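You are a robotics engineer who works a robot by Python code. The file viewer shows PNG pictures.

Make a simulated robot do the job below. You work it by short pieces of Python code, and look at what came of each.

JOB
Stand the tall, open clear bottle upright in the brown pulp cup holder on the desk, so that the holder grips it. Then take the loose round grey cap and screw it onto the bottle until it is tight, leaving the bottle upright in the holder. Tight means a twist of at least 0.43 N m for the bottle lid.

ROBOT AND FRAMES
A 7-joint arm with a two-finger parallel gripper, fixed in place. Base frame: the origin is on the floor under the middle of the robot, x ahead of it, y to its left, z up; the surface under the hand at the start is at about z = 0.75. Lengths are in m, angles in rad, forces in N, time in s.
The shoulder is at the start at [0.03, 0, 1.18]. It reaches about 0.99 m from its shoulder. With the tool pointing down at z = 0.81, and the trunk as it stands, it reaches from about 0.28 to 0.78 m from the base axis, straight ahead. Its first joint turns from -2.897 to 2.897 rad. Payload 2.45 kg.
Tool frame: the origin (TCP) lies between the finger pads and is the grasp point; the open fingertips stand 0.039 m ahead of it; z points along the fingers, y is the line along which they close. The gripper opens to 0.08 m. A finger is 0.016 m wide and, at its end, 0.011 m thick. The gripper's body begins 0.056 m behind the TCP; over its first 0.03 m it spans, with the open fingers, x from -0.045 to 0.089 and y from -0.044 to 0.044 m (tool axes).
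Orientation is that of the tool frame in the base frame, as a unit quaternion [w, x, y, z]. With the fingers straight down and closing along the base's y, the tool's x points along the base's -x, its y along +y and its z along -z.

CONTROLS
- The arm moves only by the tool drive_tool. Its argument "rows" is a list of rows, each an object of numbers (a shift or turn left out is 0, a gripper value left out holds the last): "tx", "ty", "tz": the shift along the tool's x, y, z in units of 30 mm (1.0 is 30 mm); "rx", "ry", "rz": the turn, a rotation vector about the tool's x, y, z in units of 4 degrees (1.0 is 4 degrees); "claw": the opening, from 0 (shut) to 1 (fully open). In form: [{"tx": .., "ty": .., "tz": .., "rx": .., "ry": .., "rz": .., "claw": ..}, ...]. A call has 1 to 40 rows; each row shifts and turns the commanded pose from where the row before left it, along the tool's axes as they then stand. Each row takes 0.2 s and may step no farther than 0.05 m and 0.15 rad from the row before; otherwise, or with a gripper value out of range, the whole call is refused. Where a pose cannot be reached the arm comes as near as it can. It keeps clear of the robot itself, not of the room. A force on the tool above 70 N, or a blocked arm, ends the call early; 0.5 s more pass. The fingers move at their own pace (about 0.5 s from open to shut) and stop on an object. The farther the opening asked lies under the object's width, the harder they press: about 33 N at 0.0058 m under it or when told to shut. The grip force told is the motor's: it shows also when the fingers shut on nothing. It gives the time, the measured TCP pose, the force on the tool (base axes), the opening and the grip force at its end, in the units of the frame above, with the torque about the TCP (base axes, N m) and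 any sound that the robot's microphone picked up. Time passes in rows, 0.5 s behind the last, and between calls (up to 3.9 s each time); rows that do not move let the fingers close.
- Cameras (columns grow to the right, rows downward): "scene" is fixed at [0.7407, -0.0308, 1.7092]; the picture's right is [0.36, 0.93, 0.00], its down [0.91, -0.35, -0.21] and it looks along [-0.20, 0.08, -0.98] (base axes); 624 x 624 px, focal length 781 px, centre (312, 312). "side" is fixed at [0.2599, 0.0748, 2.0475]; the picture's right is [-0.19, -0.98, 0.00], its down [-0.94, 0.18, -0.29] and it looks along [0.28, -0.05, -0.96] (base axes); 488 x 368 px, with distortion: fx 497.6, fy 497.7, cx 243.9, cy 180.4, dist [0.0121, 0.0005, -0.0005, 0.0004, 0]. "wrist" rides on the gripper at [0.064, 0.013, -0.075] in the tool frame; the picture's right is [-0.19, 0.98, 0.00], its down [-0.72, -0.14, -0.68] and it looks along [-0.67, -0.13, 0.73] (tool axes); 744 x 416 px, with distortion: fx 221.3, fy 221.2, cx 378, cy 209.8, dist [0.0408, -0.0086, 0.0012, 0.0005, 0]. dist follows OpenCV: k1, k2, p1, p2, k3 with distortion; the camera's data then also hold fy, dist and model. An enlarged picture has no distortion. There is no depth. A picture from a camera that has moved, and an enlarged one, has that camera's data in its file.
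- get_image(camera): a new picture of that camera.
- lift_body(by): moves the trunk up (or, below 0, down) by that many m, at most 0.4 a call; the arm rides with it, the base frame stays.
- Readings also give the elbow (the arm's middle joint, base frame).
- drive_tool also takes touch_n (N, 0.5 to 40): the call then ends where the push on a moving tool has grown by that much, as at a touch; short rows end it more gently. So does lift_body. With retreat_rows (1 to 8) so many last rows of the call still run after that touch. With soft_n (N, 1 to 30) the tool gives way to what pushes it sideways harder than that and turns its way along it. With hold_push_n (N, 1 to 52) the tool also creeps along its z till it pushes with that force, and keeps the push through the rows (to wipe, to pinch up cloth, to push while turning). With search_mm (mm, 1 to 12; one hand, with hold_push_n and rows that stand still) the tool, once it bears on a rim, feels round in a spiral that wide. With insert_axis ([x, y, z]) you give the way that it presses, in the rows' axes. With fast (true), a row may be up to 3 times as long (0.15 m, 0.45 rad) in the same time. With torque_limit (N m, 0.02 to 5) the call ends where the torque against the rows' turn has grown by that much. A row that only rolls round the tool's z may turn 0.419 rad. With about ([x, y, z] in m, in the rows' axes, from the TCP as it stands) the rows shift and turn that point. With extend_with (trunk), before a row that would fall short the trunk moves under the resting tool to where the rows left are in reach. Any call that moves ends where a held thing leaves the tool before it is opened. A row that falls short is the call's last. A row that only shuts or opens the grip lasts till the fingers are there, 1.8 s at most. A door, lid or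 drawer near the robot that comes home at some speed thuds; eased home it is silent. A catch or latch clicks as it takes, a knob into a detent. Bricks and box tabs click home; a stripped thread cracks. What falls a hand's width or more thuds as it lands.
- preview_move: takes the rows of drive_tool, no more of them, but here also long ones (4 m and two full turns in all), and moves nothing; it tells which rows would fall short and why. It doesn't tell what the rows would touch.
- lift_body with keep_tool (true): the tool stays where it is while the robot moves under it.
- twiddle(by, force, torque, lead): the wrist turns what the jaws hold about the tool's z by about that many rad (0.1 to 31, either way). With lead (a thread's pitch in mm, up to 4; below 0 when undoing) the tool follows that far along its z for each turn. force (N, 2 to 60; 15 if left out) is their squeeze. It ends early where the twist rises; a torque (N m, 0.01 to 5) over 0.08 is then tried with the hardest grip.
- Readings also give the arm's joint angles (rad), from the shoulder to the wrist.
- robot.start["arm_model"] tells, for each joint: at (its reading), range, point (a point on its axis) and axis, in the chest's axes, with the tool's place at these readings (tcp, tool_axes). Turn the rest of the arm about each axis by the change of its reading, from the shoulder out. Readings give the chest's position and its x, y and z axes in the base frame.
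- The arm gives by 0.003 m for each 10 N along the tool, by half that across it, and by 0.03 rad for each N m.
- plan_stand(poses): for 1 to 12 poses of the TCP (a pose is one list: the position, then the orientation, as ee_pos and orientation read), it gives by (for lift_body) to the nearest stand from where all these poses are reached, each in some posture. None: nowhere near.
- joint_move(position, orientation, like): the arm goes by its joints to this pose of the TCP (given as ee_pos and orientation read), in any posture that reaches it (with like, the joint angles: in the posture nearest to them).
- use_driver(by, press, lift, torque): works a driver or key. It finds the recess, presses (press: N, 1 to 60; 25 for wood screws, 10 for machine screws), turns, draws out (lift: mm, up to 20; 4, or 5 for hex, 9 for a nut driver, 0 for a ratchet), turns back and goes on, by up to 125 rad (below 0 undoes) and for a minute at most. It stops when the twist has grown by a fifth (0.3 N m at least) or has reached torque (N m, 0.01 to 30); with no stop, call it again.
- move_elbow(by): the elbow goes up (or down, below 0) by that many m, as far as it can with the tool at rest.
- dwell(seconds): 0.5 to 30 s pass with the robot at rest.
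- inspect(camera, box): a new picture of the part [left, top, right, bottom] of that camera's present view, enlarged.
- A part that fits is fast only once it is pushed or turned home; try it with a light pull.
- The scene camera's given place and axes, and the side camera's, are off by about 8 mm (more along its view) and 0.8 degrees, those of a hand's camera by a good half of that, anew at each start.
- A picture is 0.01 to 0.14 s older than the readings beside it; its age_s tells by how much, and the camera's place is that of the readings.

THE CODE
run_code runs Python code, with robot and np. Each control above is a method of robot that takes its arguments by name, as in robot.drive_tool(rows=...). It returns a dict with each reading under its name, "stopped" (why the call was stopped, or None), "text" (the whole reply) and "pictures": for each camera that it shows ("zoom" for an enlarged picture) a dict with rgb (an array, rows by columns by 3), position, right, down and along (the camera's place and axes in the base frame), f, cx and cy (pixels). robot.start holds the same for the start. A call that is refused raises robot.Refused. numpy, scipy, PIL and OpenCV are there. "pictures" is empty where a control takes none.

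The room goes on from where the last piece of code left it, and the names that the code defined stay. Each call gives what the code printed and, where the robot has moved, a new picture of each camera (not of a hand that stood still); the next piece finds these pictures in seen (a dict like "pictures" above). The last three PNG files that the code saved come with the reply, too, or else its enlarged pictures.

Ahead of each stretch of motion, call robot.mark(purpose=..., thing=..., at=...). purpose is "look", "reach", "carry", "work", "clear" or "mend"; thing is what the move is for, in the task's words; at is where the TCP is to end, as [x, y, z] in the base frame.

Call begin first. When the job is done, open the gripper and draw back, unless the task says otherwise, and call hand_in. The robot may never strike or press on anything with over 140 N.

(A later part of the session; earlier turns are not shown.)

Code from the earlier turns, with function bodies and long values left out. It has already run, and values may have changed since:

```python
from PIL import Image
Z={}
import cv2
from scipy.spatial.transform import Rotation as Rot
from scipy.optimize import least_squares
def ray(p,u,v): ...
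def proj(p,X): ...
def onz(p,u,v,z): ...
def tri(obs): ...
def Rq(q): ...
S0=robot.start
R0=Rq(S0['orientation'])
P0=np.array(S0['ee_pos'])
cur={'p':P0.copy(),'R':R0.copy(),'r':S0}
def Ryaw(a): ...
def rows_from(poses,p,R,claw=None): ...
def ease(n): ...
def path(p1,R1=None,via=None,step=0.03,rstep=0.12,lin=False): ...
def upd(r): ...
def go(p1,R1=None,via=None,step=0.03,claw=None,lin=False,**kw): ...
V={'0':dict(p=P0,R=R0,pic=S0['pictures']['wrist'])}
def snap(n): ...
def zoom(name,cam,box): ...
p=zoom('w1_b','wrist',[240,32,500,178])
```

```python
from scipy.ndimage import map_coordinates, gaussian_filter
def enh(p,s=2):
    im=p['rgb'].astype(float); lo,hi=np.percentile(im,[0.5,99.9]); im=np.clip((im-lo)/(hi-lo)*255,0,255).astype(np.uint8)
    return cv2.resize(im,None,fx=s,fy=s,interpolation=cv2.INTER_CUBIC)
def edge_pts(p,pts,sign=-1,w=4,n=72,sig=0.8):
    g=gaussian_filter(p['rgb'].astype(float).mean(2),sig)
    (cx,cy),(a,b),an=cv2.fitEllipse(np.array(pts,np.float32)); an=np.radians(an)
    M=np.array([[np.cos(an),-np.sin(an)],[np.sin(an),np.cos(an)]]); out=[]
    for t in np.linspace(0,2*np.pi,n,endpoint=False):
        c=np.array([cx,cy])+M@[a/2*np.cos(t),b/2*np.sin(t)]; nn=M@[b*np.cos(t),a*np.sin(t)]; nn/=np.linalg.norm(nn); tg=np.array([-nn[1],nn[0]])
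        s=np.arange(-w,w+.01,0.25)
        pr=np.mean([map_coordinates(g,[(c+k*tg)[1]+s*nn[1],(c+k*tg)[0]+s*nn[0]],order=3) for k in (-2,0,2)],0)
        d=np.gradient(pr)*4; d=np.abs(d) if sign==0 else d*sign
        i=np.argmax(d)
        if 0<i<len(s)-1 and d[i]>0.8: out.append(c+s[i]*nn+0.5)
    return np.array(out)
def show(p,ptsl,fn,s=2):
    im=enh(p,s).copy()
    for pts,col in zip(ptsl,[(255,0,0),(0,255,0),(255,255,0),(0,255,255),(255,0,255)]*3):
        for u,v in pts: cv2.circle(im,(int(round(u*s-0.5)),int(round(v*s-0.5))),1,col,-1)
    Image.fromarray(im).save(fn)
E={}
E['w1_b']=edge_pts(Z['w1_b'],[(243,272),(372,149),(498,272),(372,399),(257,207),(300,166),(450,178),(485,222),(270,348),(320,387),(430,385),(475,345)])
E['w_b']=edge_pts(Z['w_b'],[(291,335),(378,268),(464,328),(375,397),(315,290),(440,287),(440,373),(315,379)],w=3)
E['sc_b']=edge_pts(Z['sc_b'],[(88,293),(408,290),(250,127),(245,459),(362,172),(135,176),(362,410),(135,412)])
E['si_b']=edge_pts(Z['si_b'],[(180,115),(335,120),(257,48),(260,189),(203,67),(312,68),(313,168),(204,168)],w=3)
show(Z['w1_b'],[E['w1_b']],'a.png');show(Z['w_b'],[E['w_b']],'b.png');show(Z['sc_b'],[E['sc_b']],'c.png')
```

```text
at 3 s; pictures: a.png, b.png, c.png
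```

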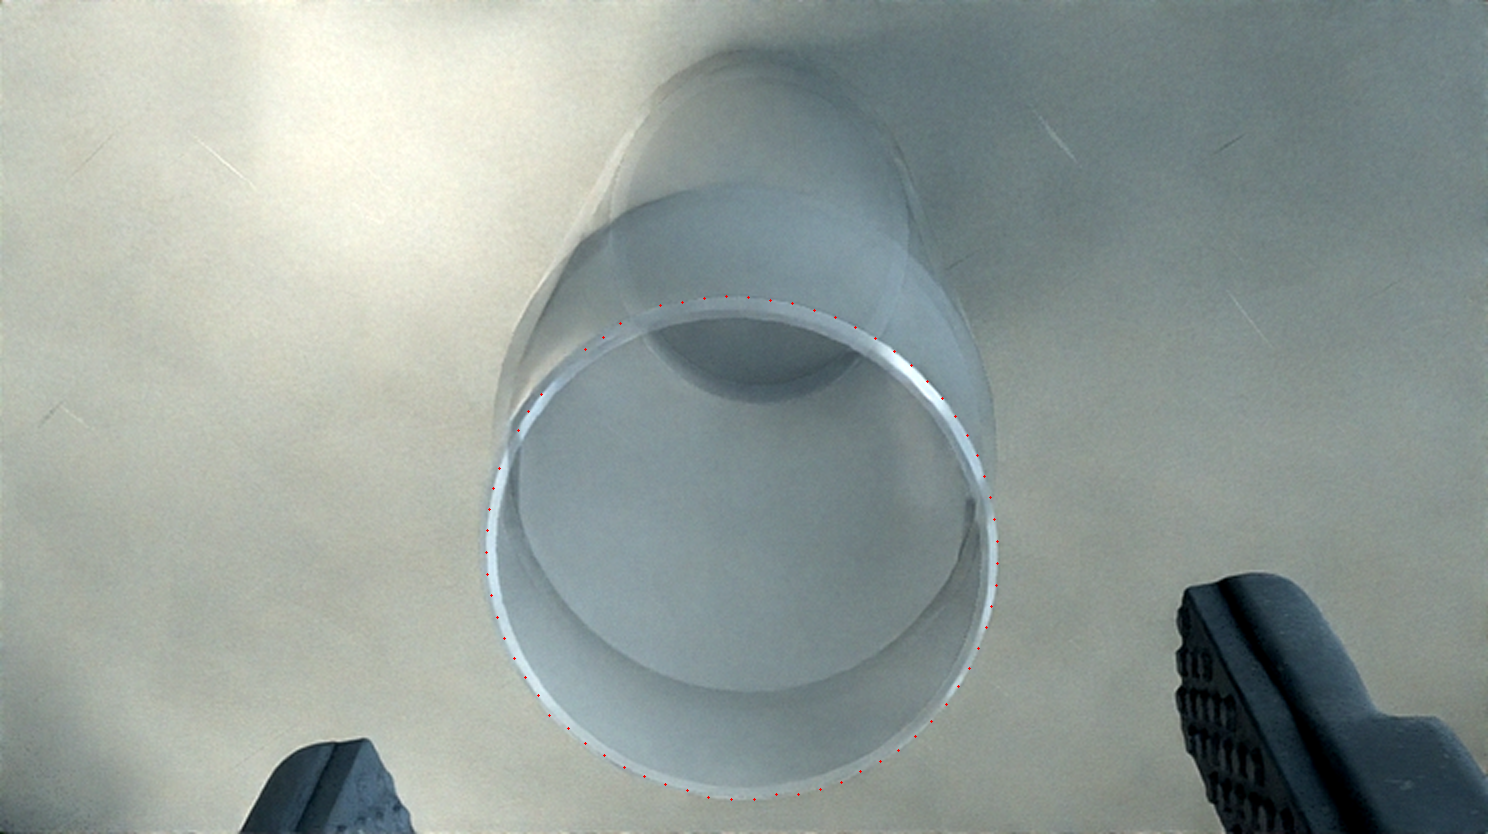

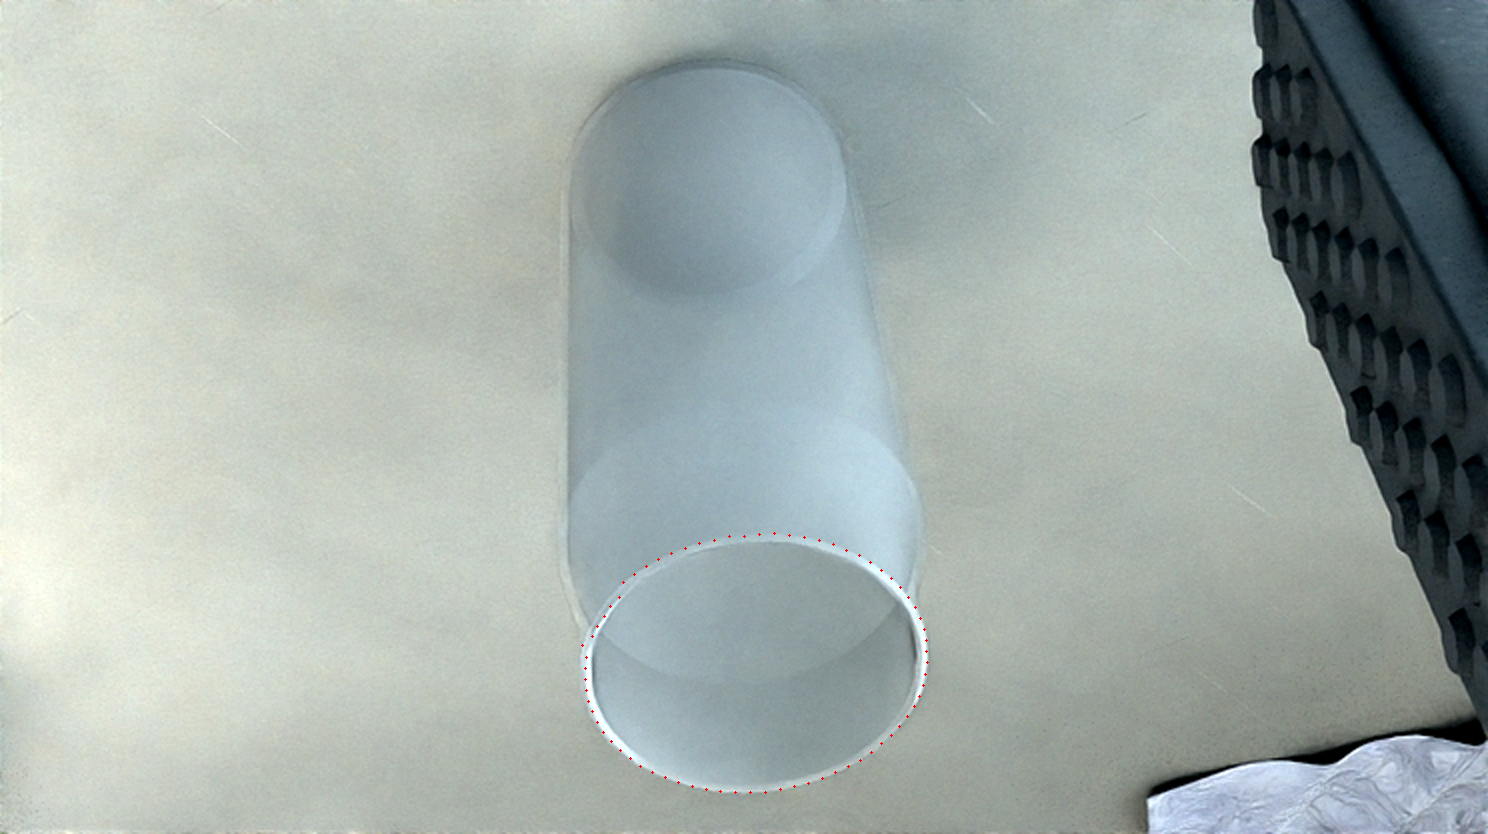

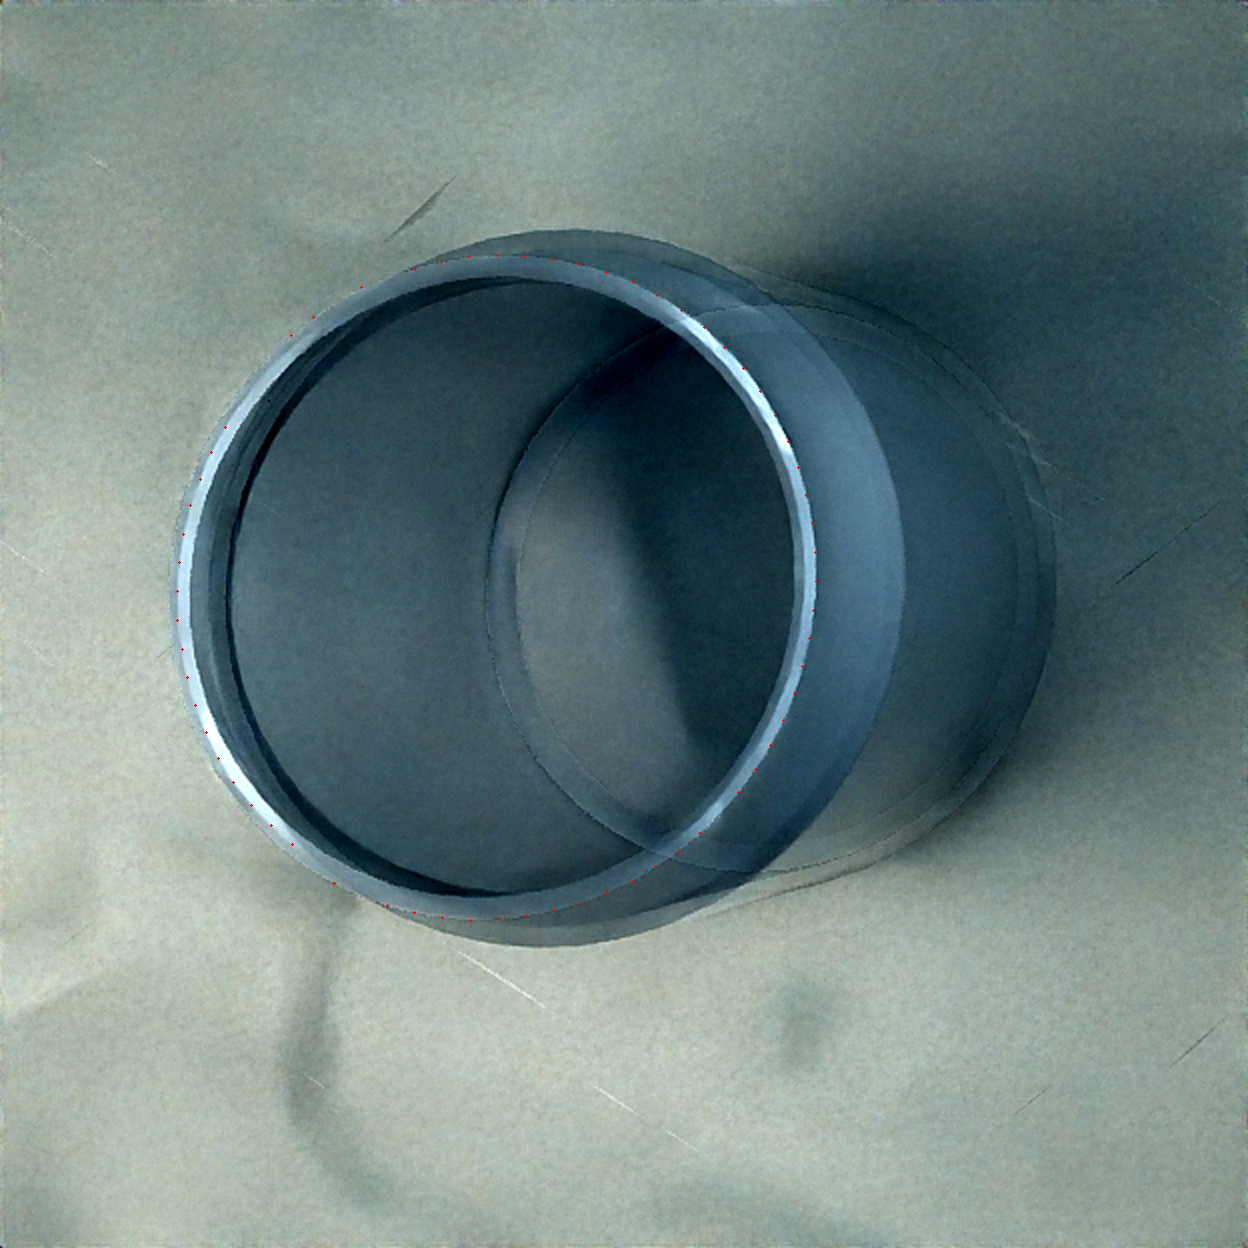

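```python
Z['scene0']=dict(S0['pictures']['scene']);Z['side0']=dict(S0['pictures']['side']);Z['w_0']=dict(S0['pictures']['wrist'],P=P0,R=R0)
CT=np.array([0.064,0.013,-0.075])
def camof(n): return 'scene' if n.startswith('sc') else 'side' if n.startswith('si') else 'wrist'
def poseof(n): return n.split('_')[0]
PT={
'lensA':[('w_fr',701,261),('w1_r',580,361),('scene0',602,516.5),('si_o',83,314)],
'lensB':[('w_fr',664,267),('scene0',584,524),('si_o',106,311)],
'lensC':[('w_fr',691,282),('scene0',608.5,533),('si_o',81,297)],
'napk':[('w_b',574,399),('w1_r',297,401),('si_o',409,243)],
'rib+y':[('sc_h',400,250),('si_h',160,220),('w_h',470,192)],
'rib+x':[('sc_h',358,418),('si_h',219,122),('w_h',343,299),('w1_r',703,127)],
'rib-y':[('sc_h',187,367),('si_h',320,169)],
'rib-x':[('sc_h',230,199),('si_h',266,269)],
'scrA':[('w1_b',111,80),('w_b',111,66.5)],
'scrB':[('w1_b',528.5,70),('w_b',490,55)],
'scrC':[('w1_b',615,71.5),('w_b',566.5,60)],
'scrD':[('w1_b',625,160),('w_b',584,121.5)],
'board':[('w_0',368.5,265.5),('w1_l',703,310),('side0',323,26.5)],
}
CI={'rim':dict(x=[0.692,-0.17,0.91,0.032],v=['w1_b','w_b','sc_b','si_b'])}
FI=[('w_fl',385,45,1,-1,0),('w_fl',421,118,-1,-1,0),('w_fl',250,335,1,-1,1),('w_fl',322,415,-1,-1,1),('w_fr',257,41,1,1,0),('w_fr',255,130,-1,1,0),('w_fr',402,322,1,1,1)]
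def corr(n,X,usepose=True):
    p=dict(Z[n]); c=camof(n); e=X[c]
    if c=='wrist':
        R=p['R']; dR=Rot.from_rotvec(R@e[3:]).as_matrix()
        pos=(p['position']+p['P']+R@CT)/2+R@e[:3]
        k='pose'+poseof(n)
        if usepose and k in X: pos=pos+X[k][:3]; dR=Rot.from_rotvec(X[k][3:]).as_matrix()@dR
    else:
        dR=Rot.from_rotvec(e[3:]).as_matrix(); pos=p['position']+e[:3]
    p['position']=pos
    for k in ('right','down','along'): p[k]=dR@p[k]
    return p
def tcp_of(n):
    p=Z[n]; return (p['position']-p['R']@CT+p['P'])/2
def onzv(p,uv,z):
    d=p['along']+((uv[:,0]-p['cx'])/p['f'])[:,None]*p['right']+((uv[:,1]-p['cy'])/p['f'])[:,None]*p['down']
    return p['position']+d*((z-p['position'][2])/d[:,2])[:,None]
EXTRA=[]
def bundle(verbose=True):
    X0={'wrist':np.zeros(6),'scene':np.zeros(6),'side':np.zeros(6),'pad':np.array([0.0075,0.0405,0.039,-0.019])}
    names=set()
    for k,o in PT.items():
        X0[k]=tri([(Z[n],u,v) for n,u,v in o])[0]; names|={n for n,_,_ in o}
    for k,c in CI.items(): X0[k]=np.array(c['x']); names|={n.split(':')[0] for n in c['v']}
    for n in names:
        if camof(n)=='wrist': X0['pose'+poseof(n)]=np.zeros(6)
    keys=list(X0); idx=np.cumsum([0]+[len(X0[k]) for k in keys])
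    un=lambda x:{k:x[idx[i]:idx[i+1]] for i,k in enumerate(keys)}
    def res(x,rep=False):
        X=un(x); C={n:corr(n,X) for n in names}; r={}
        r['pw']=X['wrist']/np.r_[[0.003]*3,[0.005]*3]
        for c in ('scene','side'): r['p'+c]=X[c]/np.r_[0.006,0.006,0.012,[0.009]*3]
        for k in keys:
            if k.startswith('pose'): r[k]=X[k]/np.r_[[0.0007]*3,[0.0015]*3]
        r['pad']=(X['pad']-X0['pad'])/[0.0007,0.0007,0.001,0.01]
        for k,o in PT.items():
            r[k]=np.concatenate([(proj(C[n],X[k])[0]-[u,v])/(0.7 if n in('scene0','side0','w_0') else 2.0) for n,u,v in o])
        for k,c in CI.items():
            for n in c['v']:
                Q=onzv(C[n.split(':')[0]],E[n],X[k][2]); r[k+n]=(np.linalg.norm(Q[:,:2]-X[k][:2],axis=1)-X[k][3])/0.0004*np.sqrt(8/len(Q))
        f=[]
        for n,u,v,sx,sy,k in FI:
            pd=X['pad']; f.append((proj(corr(n,X,False),tcp_of(n)+Z[n]['R']@np.array([sx*pd[0],sy*pd[1],pd[2+k]]))[0]-[u,v])/3)
        r['fi']=np.concatenate(f)
        for i,fn in enumerate(EXTRA): r['ex%d'%i]=np.atleast_1d(fn(X))
        return r if rep else np.concatenate(list(r.values()))
    s=least_squares(res,np.concatenate([X0[k] for k in keys]),loss='soft_l1',x_scale=0.001)
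    X=un(s.x); sd=un(np.sqrt(np.diag(np.linalg.inv(s.jac.T@s.jac))))
    if verbose:
        for k in keys: print(k,X[k],'+-',sd[k])
        print({k:round(float(np.sqrt(np.mean(v**2))),2) for k,v in res(s.x,True).items()})
    return X
X=bundle()
for n in CI['rim']['v']:
    Q=onzv(corr(n,X),E[n],X['rim'][2]); print(n,cv2.fitEllipse((Q[:,:2]*1000).astype(np.float32)))
print(tcp_of('w1_b'))
```

```text
wrist [ 0.0018  0.0014  0.0002  0.0002 -0.0011  0.0011] +- [0.001  0.0004 0.0017 0.0029 0.0031 0.003 ]
scene [-0.0018 -0.0017  0.0011 -0.0065  0.0036  0.0225] +- [0.0046 0.0045 0.0037 0.0052 0.0055 0.004 ]
side [ 0.0004 -0.0087 -0.003  -0.0005 -0.0016  0.0026] +- [0.0049 0.007  0.0059 0.0053 0.0042 0.0039]
pad [ 0.0074  0.0404  0.039  -0.0196] +- [0.0002 0.0006 0.001  0.0012]
lensA [0.8888 0.2698 0.7554] +- [0.0031 0.0027 0.0039]
lensB [0.8894 0.2461 0.7556] +- [0.0031 0.0027 0.0044]
lensC [0.9081 0.2688 0.7572] +- [0.0033 0.0028 0.0045]
napk [ 0.7397 -0.044   0.928 ] +- [0.0025 0.002  0.0032]
rib+y [0.7026 0.2404 0.7767] +- [0.0023 0.0024 0.0036]
rib+x [0.7428 0.2098 0.7769] +- [0.0022 0.0021 0.0033]
rib-y [0.7128 0.1694 0.777 ] +- [0.0021 0.0021 0.0044]
rib-x [0.672  0.1996 0.7764] +- [0.0021 0.0022 0.0044]
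scrA [ 0.653  -0.2799  0.7507] +- [0.0018 0.0016 0.0037]
scrB [ 0.6842 -0.1105  0.7443] +- [0.002  0.0013 0.0042]
scrC [ 0.6904 -0.0769  0.7499] +- [0.002  0.0015 0.0042]
scrD [ 0.7266 -0.0697  0.7456] +- [0.0025 0.0016 0.0048]
board [ 1.0378 -0.3097  0.8054] +- [0.006  0.0032 0.0058]
rim [ 0.6906 -0.1739  0.9148  0.0308] +- [0.0014 0.0008 0.0023 0.0002]
posew1 [-0.     -0.     -0.0002 -0.0003 -0.     -0.0003] +- [0.0007 0.0006 0.0007 0.0014 0.0014 0.0014]
posew [ 0.      0.0001  0.0002  0.0004 -0.0001  0.    ] +- [0.0007 0.0006 0.0007 0.0013 0.0014 0.0013]
{'pw': 0.34, 'pscene': 1.09, 'pside': 0.62, 'posew1': 0.18, 'posew': 0.18, 'pad': 0.1, 'lensA': 0.28, 'lensB': 0.19, 'lensC': 0.23, 'napk': 40.33, 'rib+y': 0.5, 'rib+x': 0.17, 'rib-y': 0.3, 'rib-x': 0.46, 'scrA': 0.09, 'scrB': 0.14, 'scrC': 0.47, 'scrD': 0.1, 'board': 2.09, 'rimw1_b': 0.19, 'rimw_b': 0.24, 'rimsc_b': 0.21, 'rimsi_b': 0.15, 'fi': 0.49}
w1_b ((690.5651245117188, -174.0295867919922), (61.12076187133789, 61.83269500732422), 67.14903259277344)
w_b ((690.6148071289062, -173.89109802246094), (61.0804443359375, 61.8690185546875), 60.70831298828125)
sc_b ((690.5592041015625, -173.9627227783203), (60.98766326904297, 62.0699577331543), 79.46326446533203)
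si_b ((690.6384887695312, -173.90052795410156), (61.64118194580078, 61.80385208129883), 88.88855743408203)
[ 0.6912 -0.1697  0.989 ]
at 3 s; pictures: none, as the robot has not moved
```

```python
PT['napk']=[('w_b',574,399),('si_o',409,243)]
PT['napk2']=[('w1_r',297,401),('si_o',240,286),('scene0',475,571)]
del PT['board']
X=bundle()
def circ(c,z,r,n=90):
    t=np.linspace(0,2*np.pi,n,endpoint=False); return np.stack([c[0]+r*np.cos(t),c[1]+r*np.sin(t),np.full(n,z)],1)
c=X['rim']
for n,fn in (('w1_b','a.png'),('w_b','b.png'),('sc_b','c.png')):
    p=corr(n,X)
    show(p,[proj(p,circ(c,z,r)) for z,r in ((c[2]-0.03,0.035),(0.752,0.033))],fn)
```

```text
wrist [ 0.0019  0.0014  0.0002 -0.0002 -0.0016  0.0009] +- [0.001  0.0004 0.0017 0.0029 0.0031 0.0029]
scene [-0.0002 -0.0017  0.0011 -0.0065  0.0055  0.0227] +- [0.0045 0.0044 0.0037 0.0051 0.0054 0.004 ]
side [ 0.0016 -0.0052 -0.0013 -0.0027 -0.0003  0.0012] +- [0.0049 0.006  0.0057 0.0046 0.0042 0.0037]
pad [ 0.0074  0.0404  0.039  -0.0196] +- [0.0002 0.0006 0.001  0.0012]
lensA [0.8884 0.2696 0.7562] +- [0.003  0.0027 0.0038]
lensB [0.8891 0.2459 0.7562] +- [0.0031 0.0026 0.0043]
lensC [0.9077 0.2686 0.7579] +- [0.0032 0.0028 0.0044]
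napk [ 0.9085 -0.0791  0.7512] +- [0.0049 0.0017 0.0058]
rib+y [0.7025 0.2404 0.777 ] +- [0.0022 0.0024 0.0036]
rib+x [0.7426 0.2098 0.7774] +- [0.0022 0.0021 0.0032]
rib-y [0.7126 0.1694 0.7776] +- [0.0021 0.002  0.0043]
rib-x [0.6719 0.1996 0.777 ] +- [0.0021 0.0022 0.0043]
scrA [ 0.6532 -0.2799  0.7505] +- [0.0018 0.0016 0.0037]
scrB [ 0.6843 -0.1103  0.7442] +- [0.002  0.0013 0.0042]
scrC [ 0.6905 -0.0767  0.7498] +- [0.002  0.0016 0.0042]
scrD [ 0.7267 -0.0695  0.7457] +- [0.0025 0.0016 0.0048]
napk2 [0.8957 0.107  0.7463] +- [0.0029 0.0021 0.0044]
rim [ 0.6907 -0.1739  0.9146  0.0308] +- [0.0014 0.0008 0.0022 0.0002]
posew [-0.      0.0001  0.0001  0.0003 -0.0001 -0.    ] +- [0.0007 0.0006 0.0007 0.0013 0.0014 0.0013]
posew1 [ 0.      0.     -0.0001 -0.0002 -0.0001 -0.0002] +- [0.0007 0.0006 0.0007 0.0014 0.0014 0.0014]
{'pw': 0.36, 'pscene': 1.1, 'pside': 0.4, 'posew': 0.1, 'posew1': 0.1, 'pad': 0.09, 'lensA': 0.27, 'lensB': 0.19, 'lensC': 0.24, 'napk': 0.0, 'rib+y': 0.57, 'rib+x': 0.13, 'rib-y': 0.24, 'rib-x': 0.36, 'scrA': 0.07, 'scrB': 0.2, 'scrC': 0.54, 'scrD': 0.03, 'napk2': 0.61, 'rimw1_b': 0.18, 'rimw_b': 0.24, 'rimsc_b': 0.21, 'rimsi_b': 0.15, 'fi': 0.48}
at 3 s; pictures: a.png, b.png, c.png
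```

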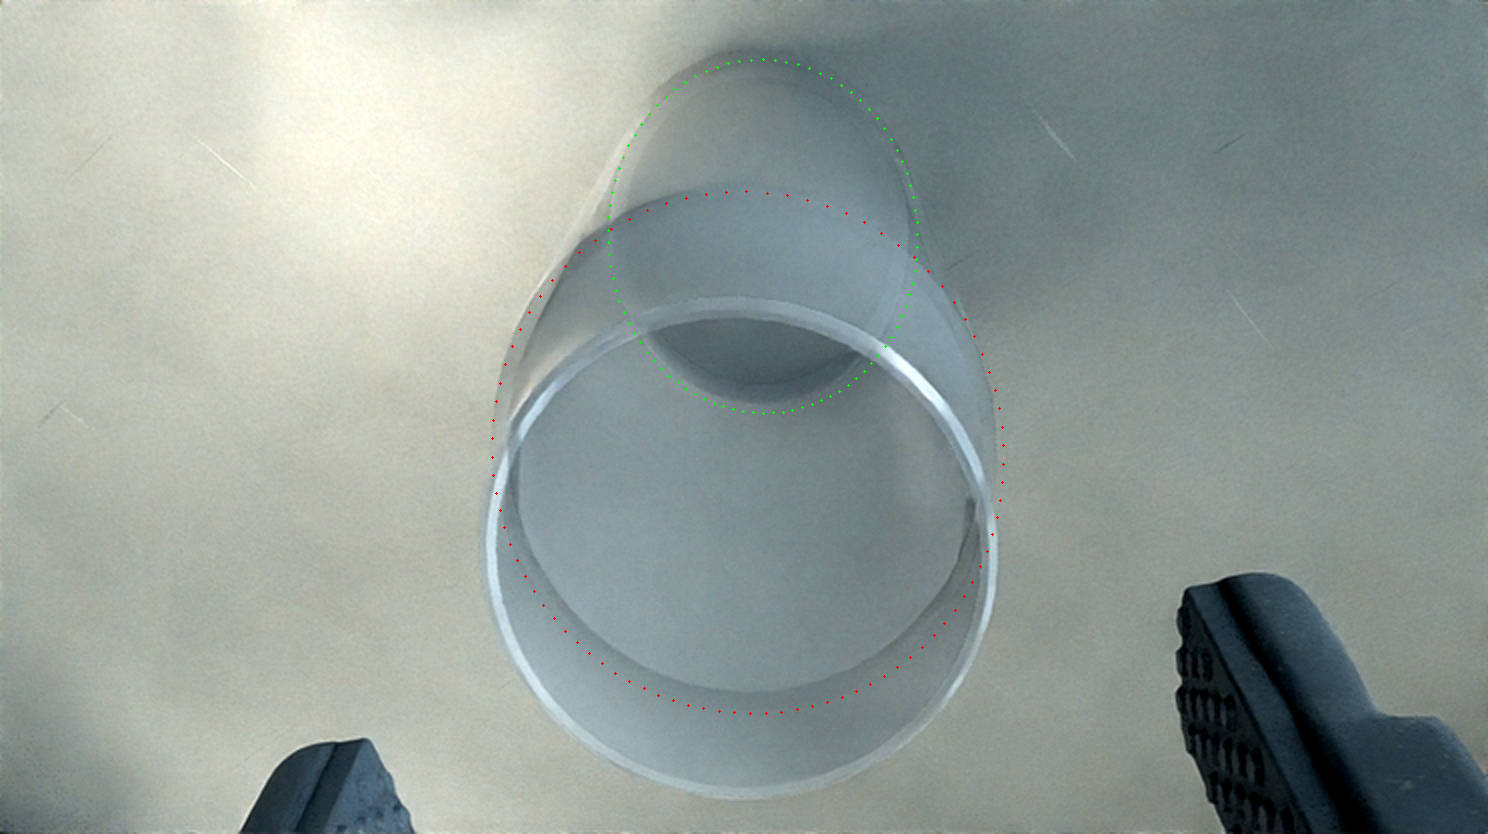

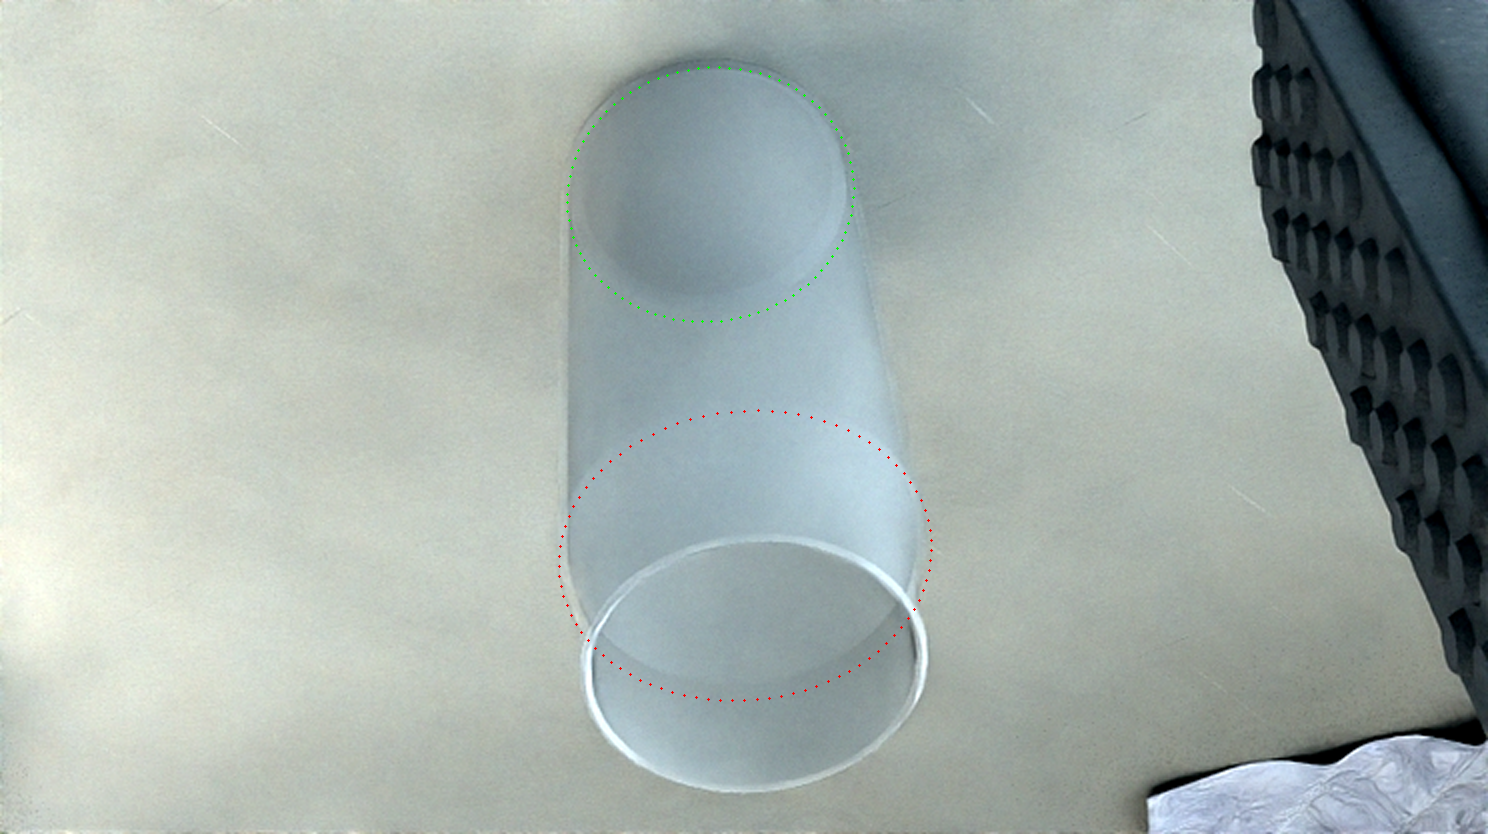

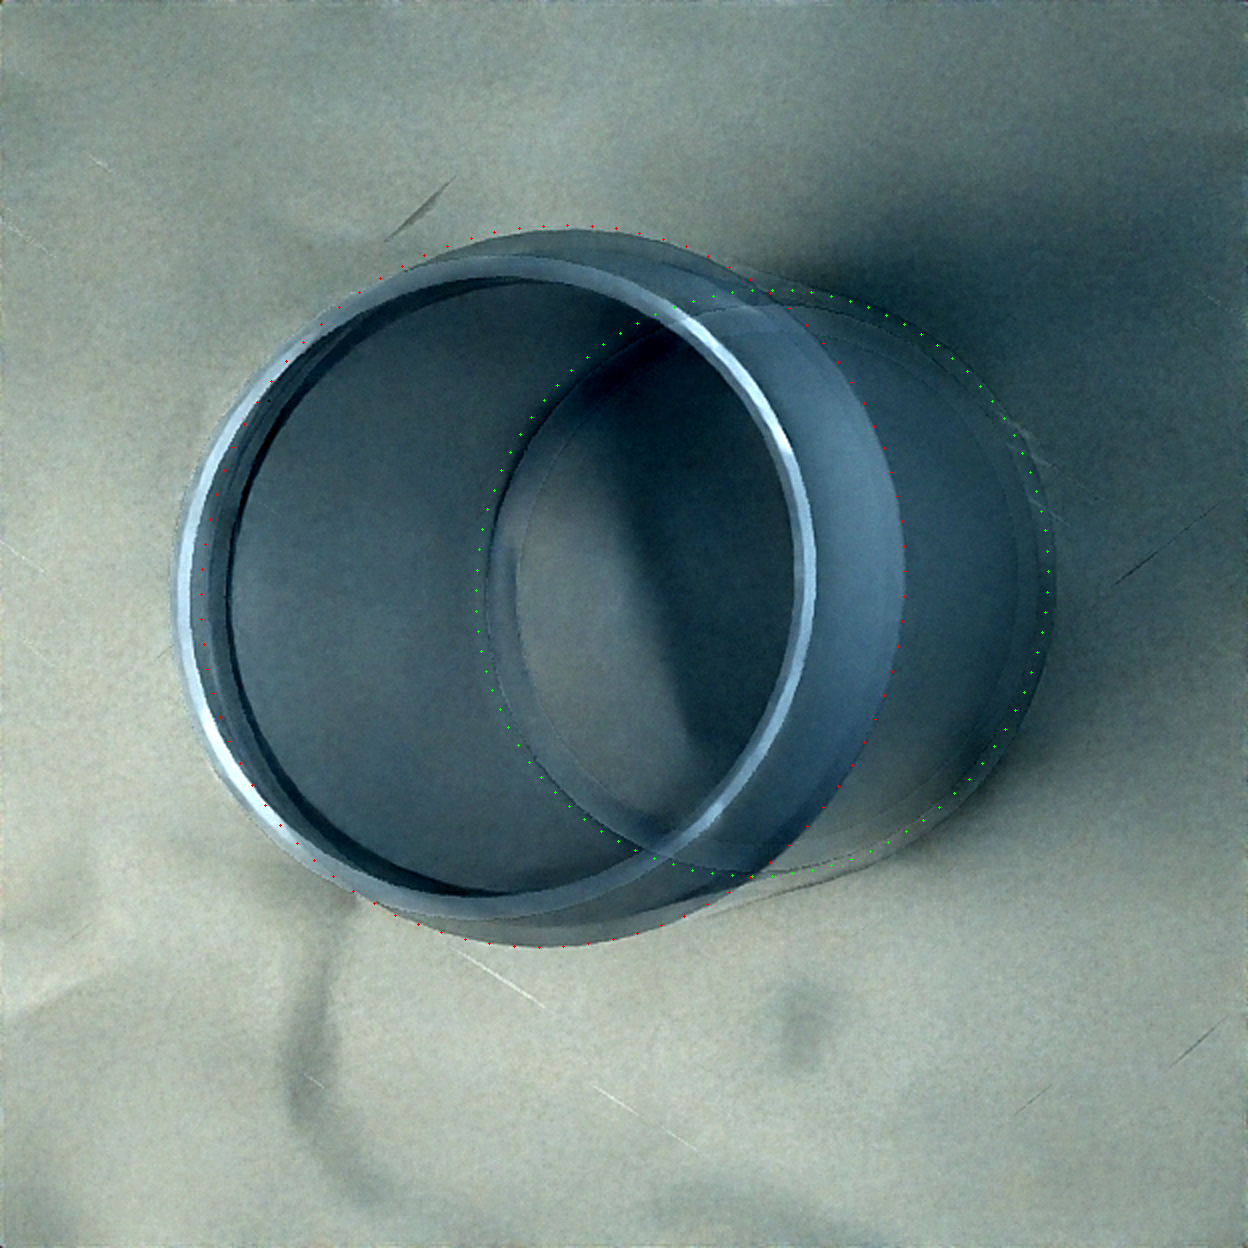

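```python
cmd={'p':tcp_of('w1_b').copy(),'R':Ryaw(0)}
def goc(p1,R1=None,via=None,step=0.03,claw=None,lin=False,tail=(),**kw):
    cur['p'],cur['R']=cmd['p'].copy(),cmd['R'].copy()
    ps=path(p1,R1,via,step,lin=lin)
    rows=rows_from(ps,cur['p'],cur['R'],claw)+list(tail)
    r=upd(robot.drive_tool(rows=rows,**kw))
    if r['stopped']: cmd['p'],cmd['R']=cur['p'].copy(),cur['R'].copy()
    else: cmd['p'],cmd['R']=ps[-1]
    if 'wrist' in r['pictures']: print('cmd',cmd['p'],'by cam',r['pictures']['wrist']['position']-cur['R']@CT)
    return r
G=[0.6907,-0.1739,0.892]
robot.mark(purpose='reach',thing='clear bottle',at=G)
r=goc(G,via=[[0.6907,-0.1739,0.98],[0.6907,-0.1739,0.95]],step=0.02)
if not r['stopped'] and np.linalg.norm(r['ft_force'])<3 and np.linalg.norm(cur['p'][:2]-G[:2])<0.003:
    r=upd(robot.drive_tool(rows=[{'claw':0.0}]))
zoom('w2_b','wrist',[100,30,660,345]);print(tcp_of('w2_b'))
```

```text
t: 4.6
ee_pos: [0.689, -0.1735, 0.8931]
orientation: [0.0, 0.0, 1.0, 0.0]
ft_force: [0.0, 0.0, 0.3]
ft_torque: [-0.03, 0.01, 0.0]
width: 0.0801
finger_force: 0.1
joint angles: [0.251, 1.114, -0.012, 1.208, 0.016, 0.82, -0.267]
elbow: [0.3971, -0.0936, 1.3243]
joints allow a turn about the tool's z of: [3.84, -3.316]
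trunk travel left (down, up): [-0.208, 0.332]
chest position: [0.0008, -0.0008, 1.1797]
chest axes: [[1.0, 0.0, -0.0004], [0.0, 1.0, 0.0], [0.0004, 0.0, 1.0]]
t: 5.6
ee_pos: [0.689, -0.1735, 0.8934]
orientation: [-0.001, 0.0, 1.0, 0.0]
ft_force: [-0.9, -0.6, 1.0]
mean force: [-0.35, 0.05, 0.36]
ft_torque: [0.0, 0.06, 0.01]
width: 0.0697
finger_force: 32.1
joint angles: [0.251, 1.115, -0.014, 1.206, 0.016, 0.822, -0.267]
elbow: [0.4026, -0.0977, 1.3245]
joints allow a turn about the tool's z of: [3.84, -3.316]
trunk travel left (down, up): [-0.208, 0.332]
chest position: [0.0006, -0.0008, 1.1797]
chest axes: [[1.0, 0.0, -0.0002], [0.0, 1.0, 0.0], [0.0002, 0.0, 1.0]]
[ 0.6896 -0.1739  0.8925]
at 6 s; pictures: scene, wrist, side, 023_zoom.png
```

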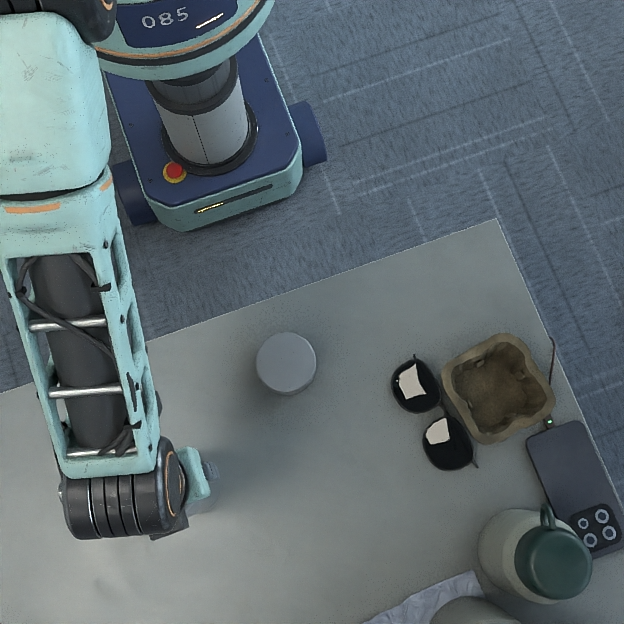

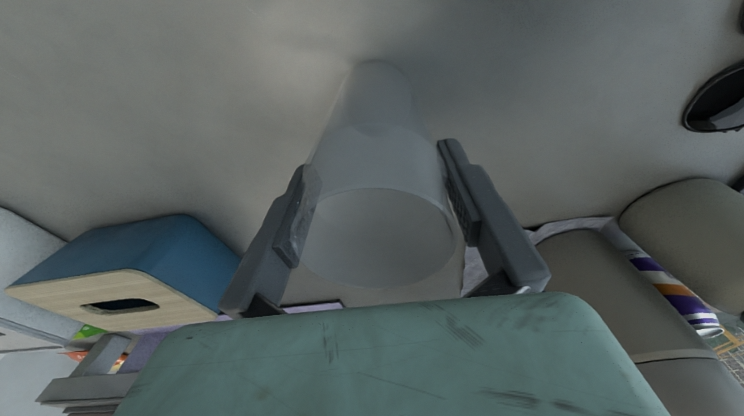

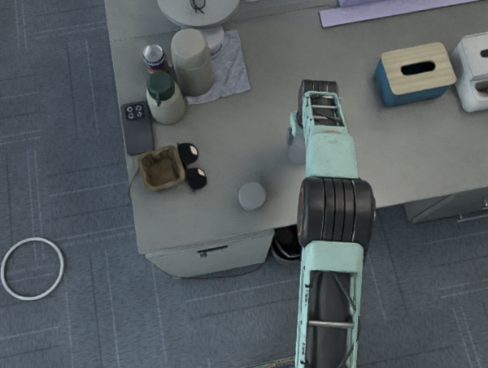

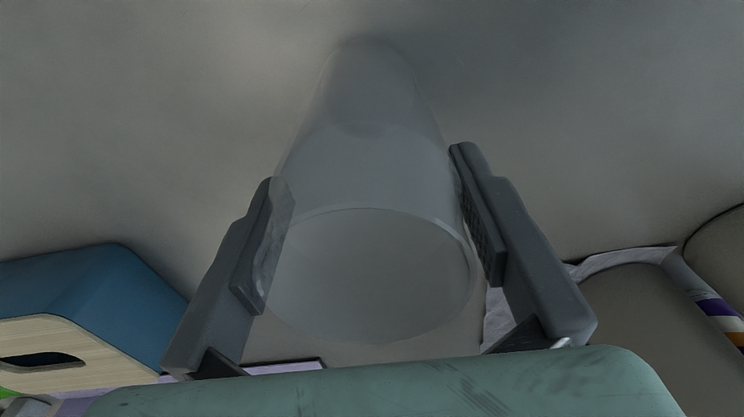

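```python
E['w2_b']=edge_pts(Z['w2_b'],[(365,208),(298,220),(440,220),(478,270),(440,323),(370,345),(300,335),(268,310),(258,275)],w=4)
p=corr('w2_b',X)
def fitc(p,uv,x0,r=None,z=None):
    def f(x):
        Q=onzv(p,uv,x[2] if z is None else z); return (np.linalg.norm(Q[:,:2]-x[:2],axis=1)-(r if r else x[2]))/0.0003
    s=least_squares(f,x0,loss='soft_l1',x_scale=0.001); return s.x,float(np.median(np.abs(s.fun))*0.0003)
print(fitc(p,E['w2_b'],[0.69,-0.174,0.914],r=X['rim'][3]),tcp_of('w2_b'))
show(p,[E['w2_b'],proj(p,circ(X['rim'],0.749,0.0335))],'a.png')
# holder outline from scene on several heights, shown in the wrist view
out=np.array([(330,74),(380,90),(410,112),(445,180),(500,260),(535,320),(545,360),(520,410),(450,453),(370,485),(310,526),(265,541),(215,520),(165,450),(110,360),(72,285),(70,230),(100,190),(170,155),(250,108),(295,80)],float)
pw=corr('w_h',X)
show(pw,[proj(pw,onzv(corr('sc_h',X),out,z)) for z in (0.79,0.80,0.81)],'b.png')
```

```text
(array([ 0.6928, -0.1738,  0.9156]), 0.0004921939264336331) [ 0.6896 -0.1739  0.8925]
at 6 s; pictures: a.png, b.png
```

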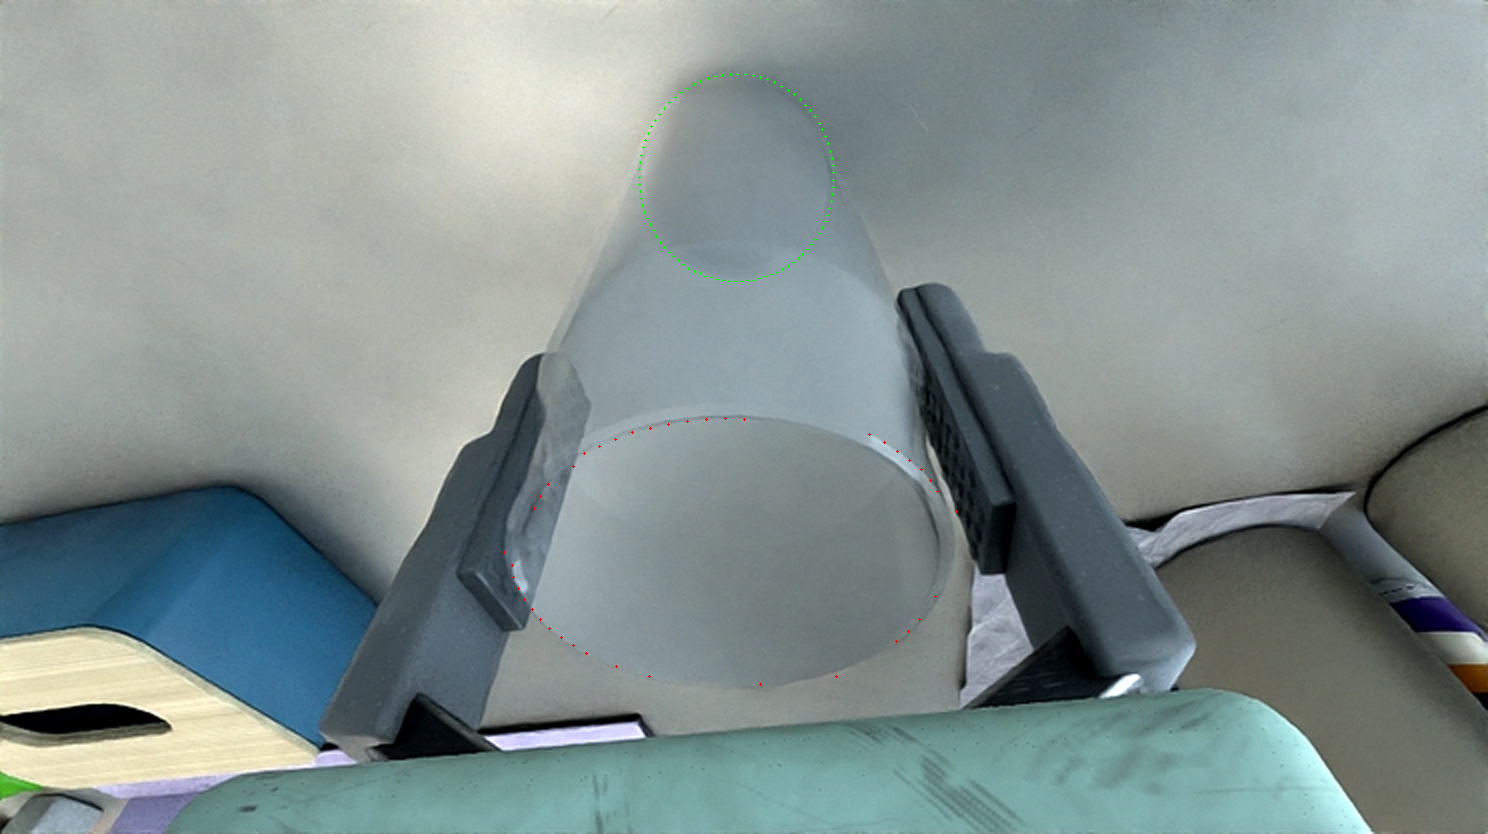

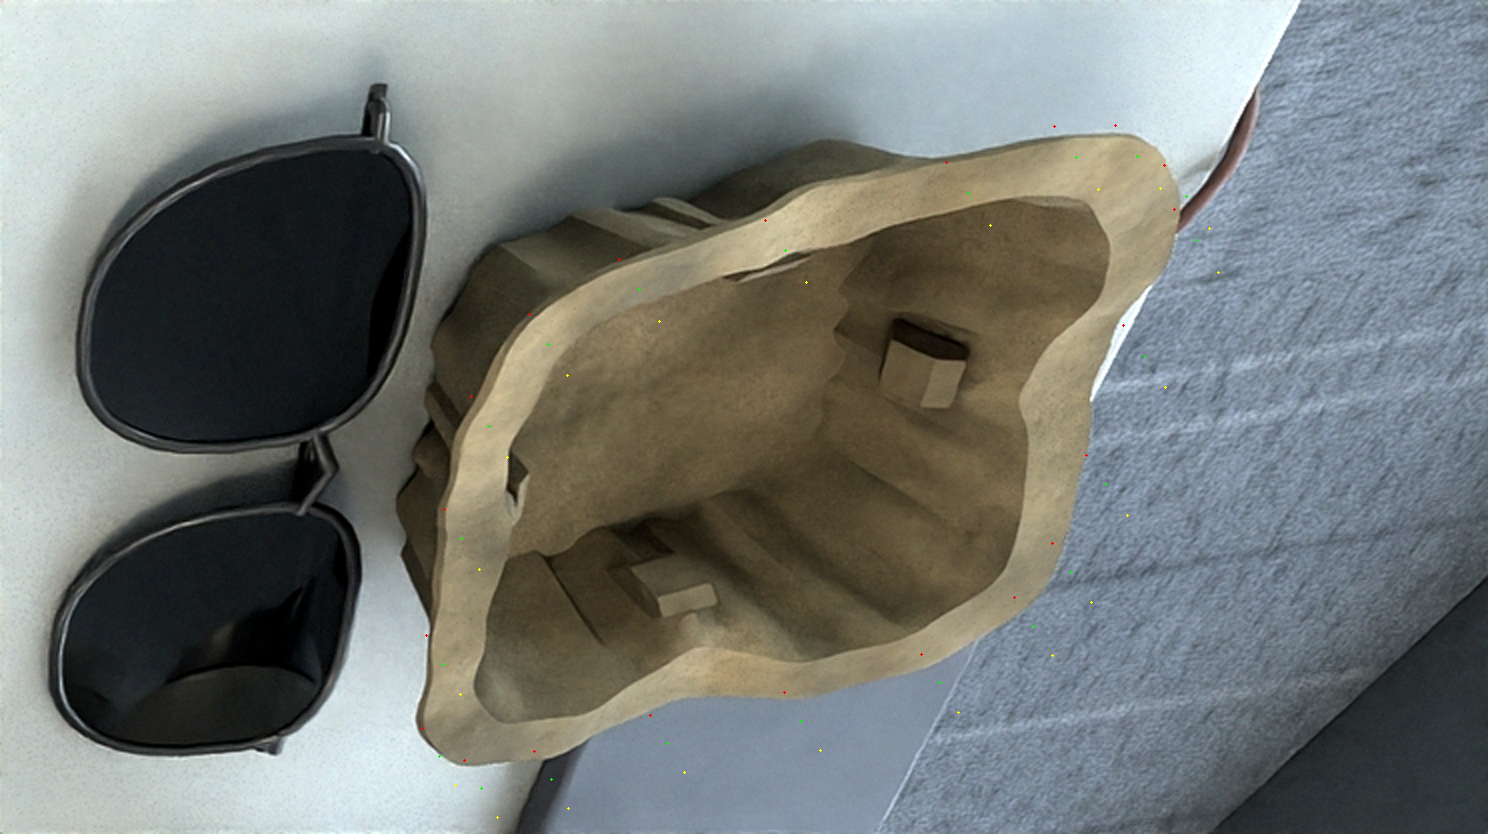

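```python
cmd['p']=np.array([0.6901,-0.1739,0.8923])
T=[0.7055,0.2048,0.965]
robot.mark(purpose='carry',thing='clear bottle',at=T)
r=goc(T,via=[[0.690,-0.174,1.0],[0.692,-0.12,1.0],[0.704,0.18,1.0]],step=0.035)
zoom('w3_h','wrist',[250,10,500,150]);print(tcp_of('w3_h'))
zoom('w3_b','wrist',[240,160,520,317])
p=corr('w3_h',X)
show(p,[proj(p,np.array([X[k] for k in('rib+x','rib-x','rib+y','rib-y')])),proj(p,circ(tcp_of('w3_h')+[0.0012,0,0],tcp_of('w3_h')[2]-0.1435,0.0335))],'a.png')
show(Z['w3_b'],[],'b.png')
```

```text
t: 9.6
ee_pos: [0.7053, 0.2041, 0.9655]
orientation: [-0.001, 0.0, 1.0, 0.0]
ft_force: [0.0, 1.1, -0.3]
ft_torque: [-0.03, 0.03, -0.01]
width: 0.0697
finger_force: 33.2
joint angles: [-0.305, 1.056, -0.023, 1.107, 0.024, 0.981, 0.281]
elbow: [0.3855, 0.1111, 1.3437]
joints allow a turn about the tool's z of: [3.142, -3.665]
trunk travel left (down, up): [-0.208, 0.332]
chest position: [0.0009, -0.0006, 1.1797]
chest axes: [[1.0, 0.0, -0.0005], [0.0, 1.0, -0.0001], [0.0005, 0.0001, 1.0]]
[0.7054 0.2047 0.965 ]
at 10 s; pictures: scene, wrist, side, a.png, b.png
```

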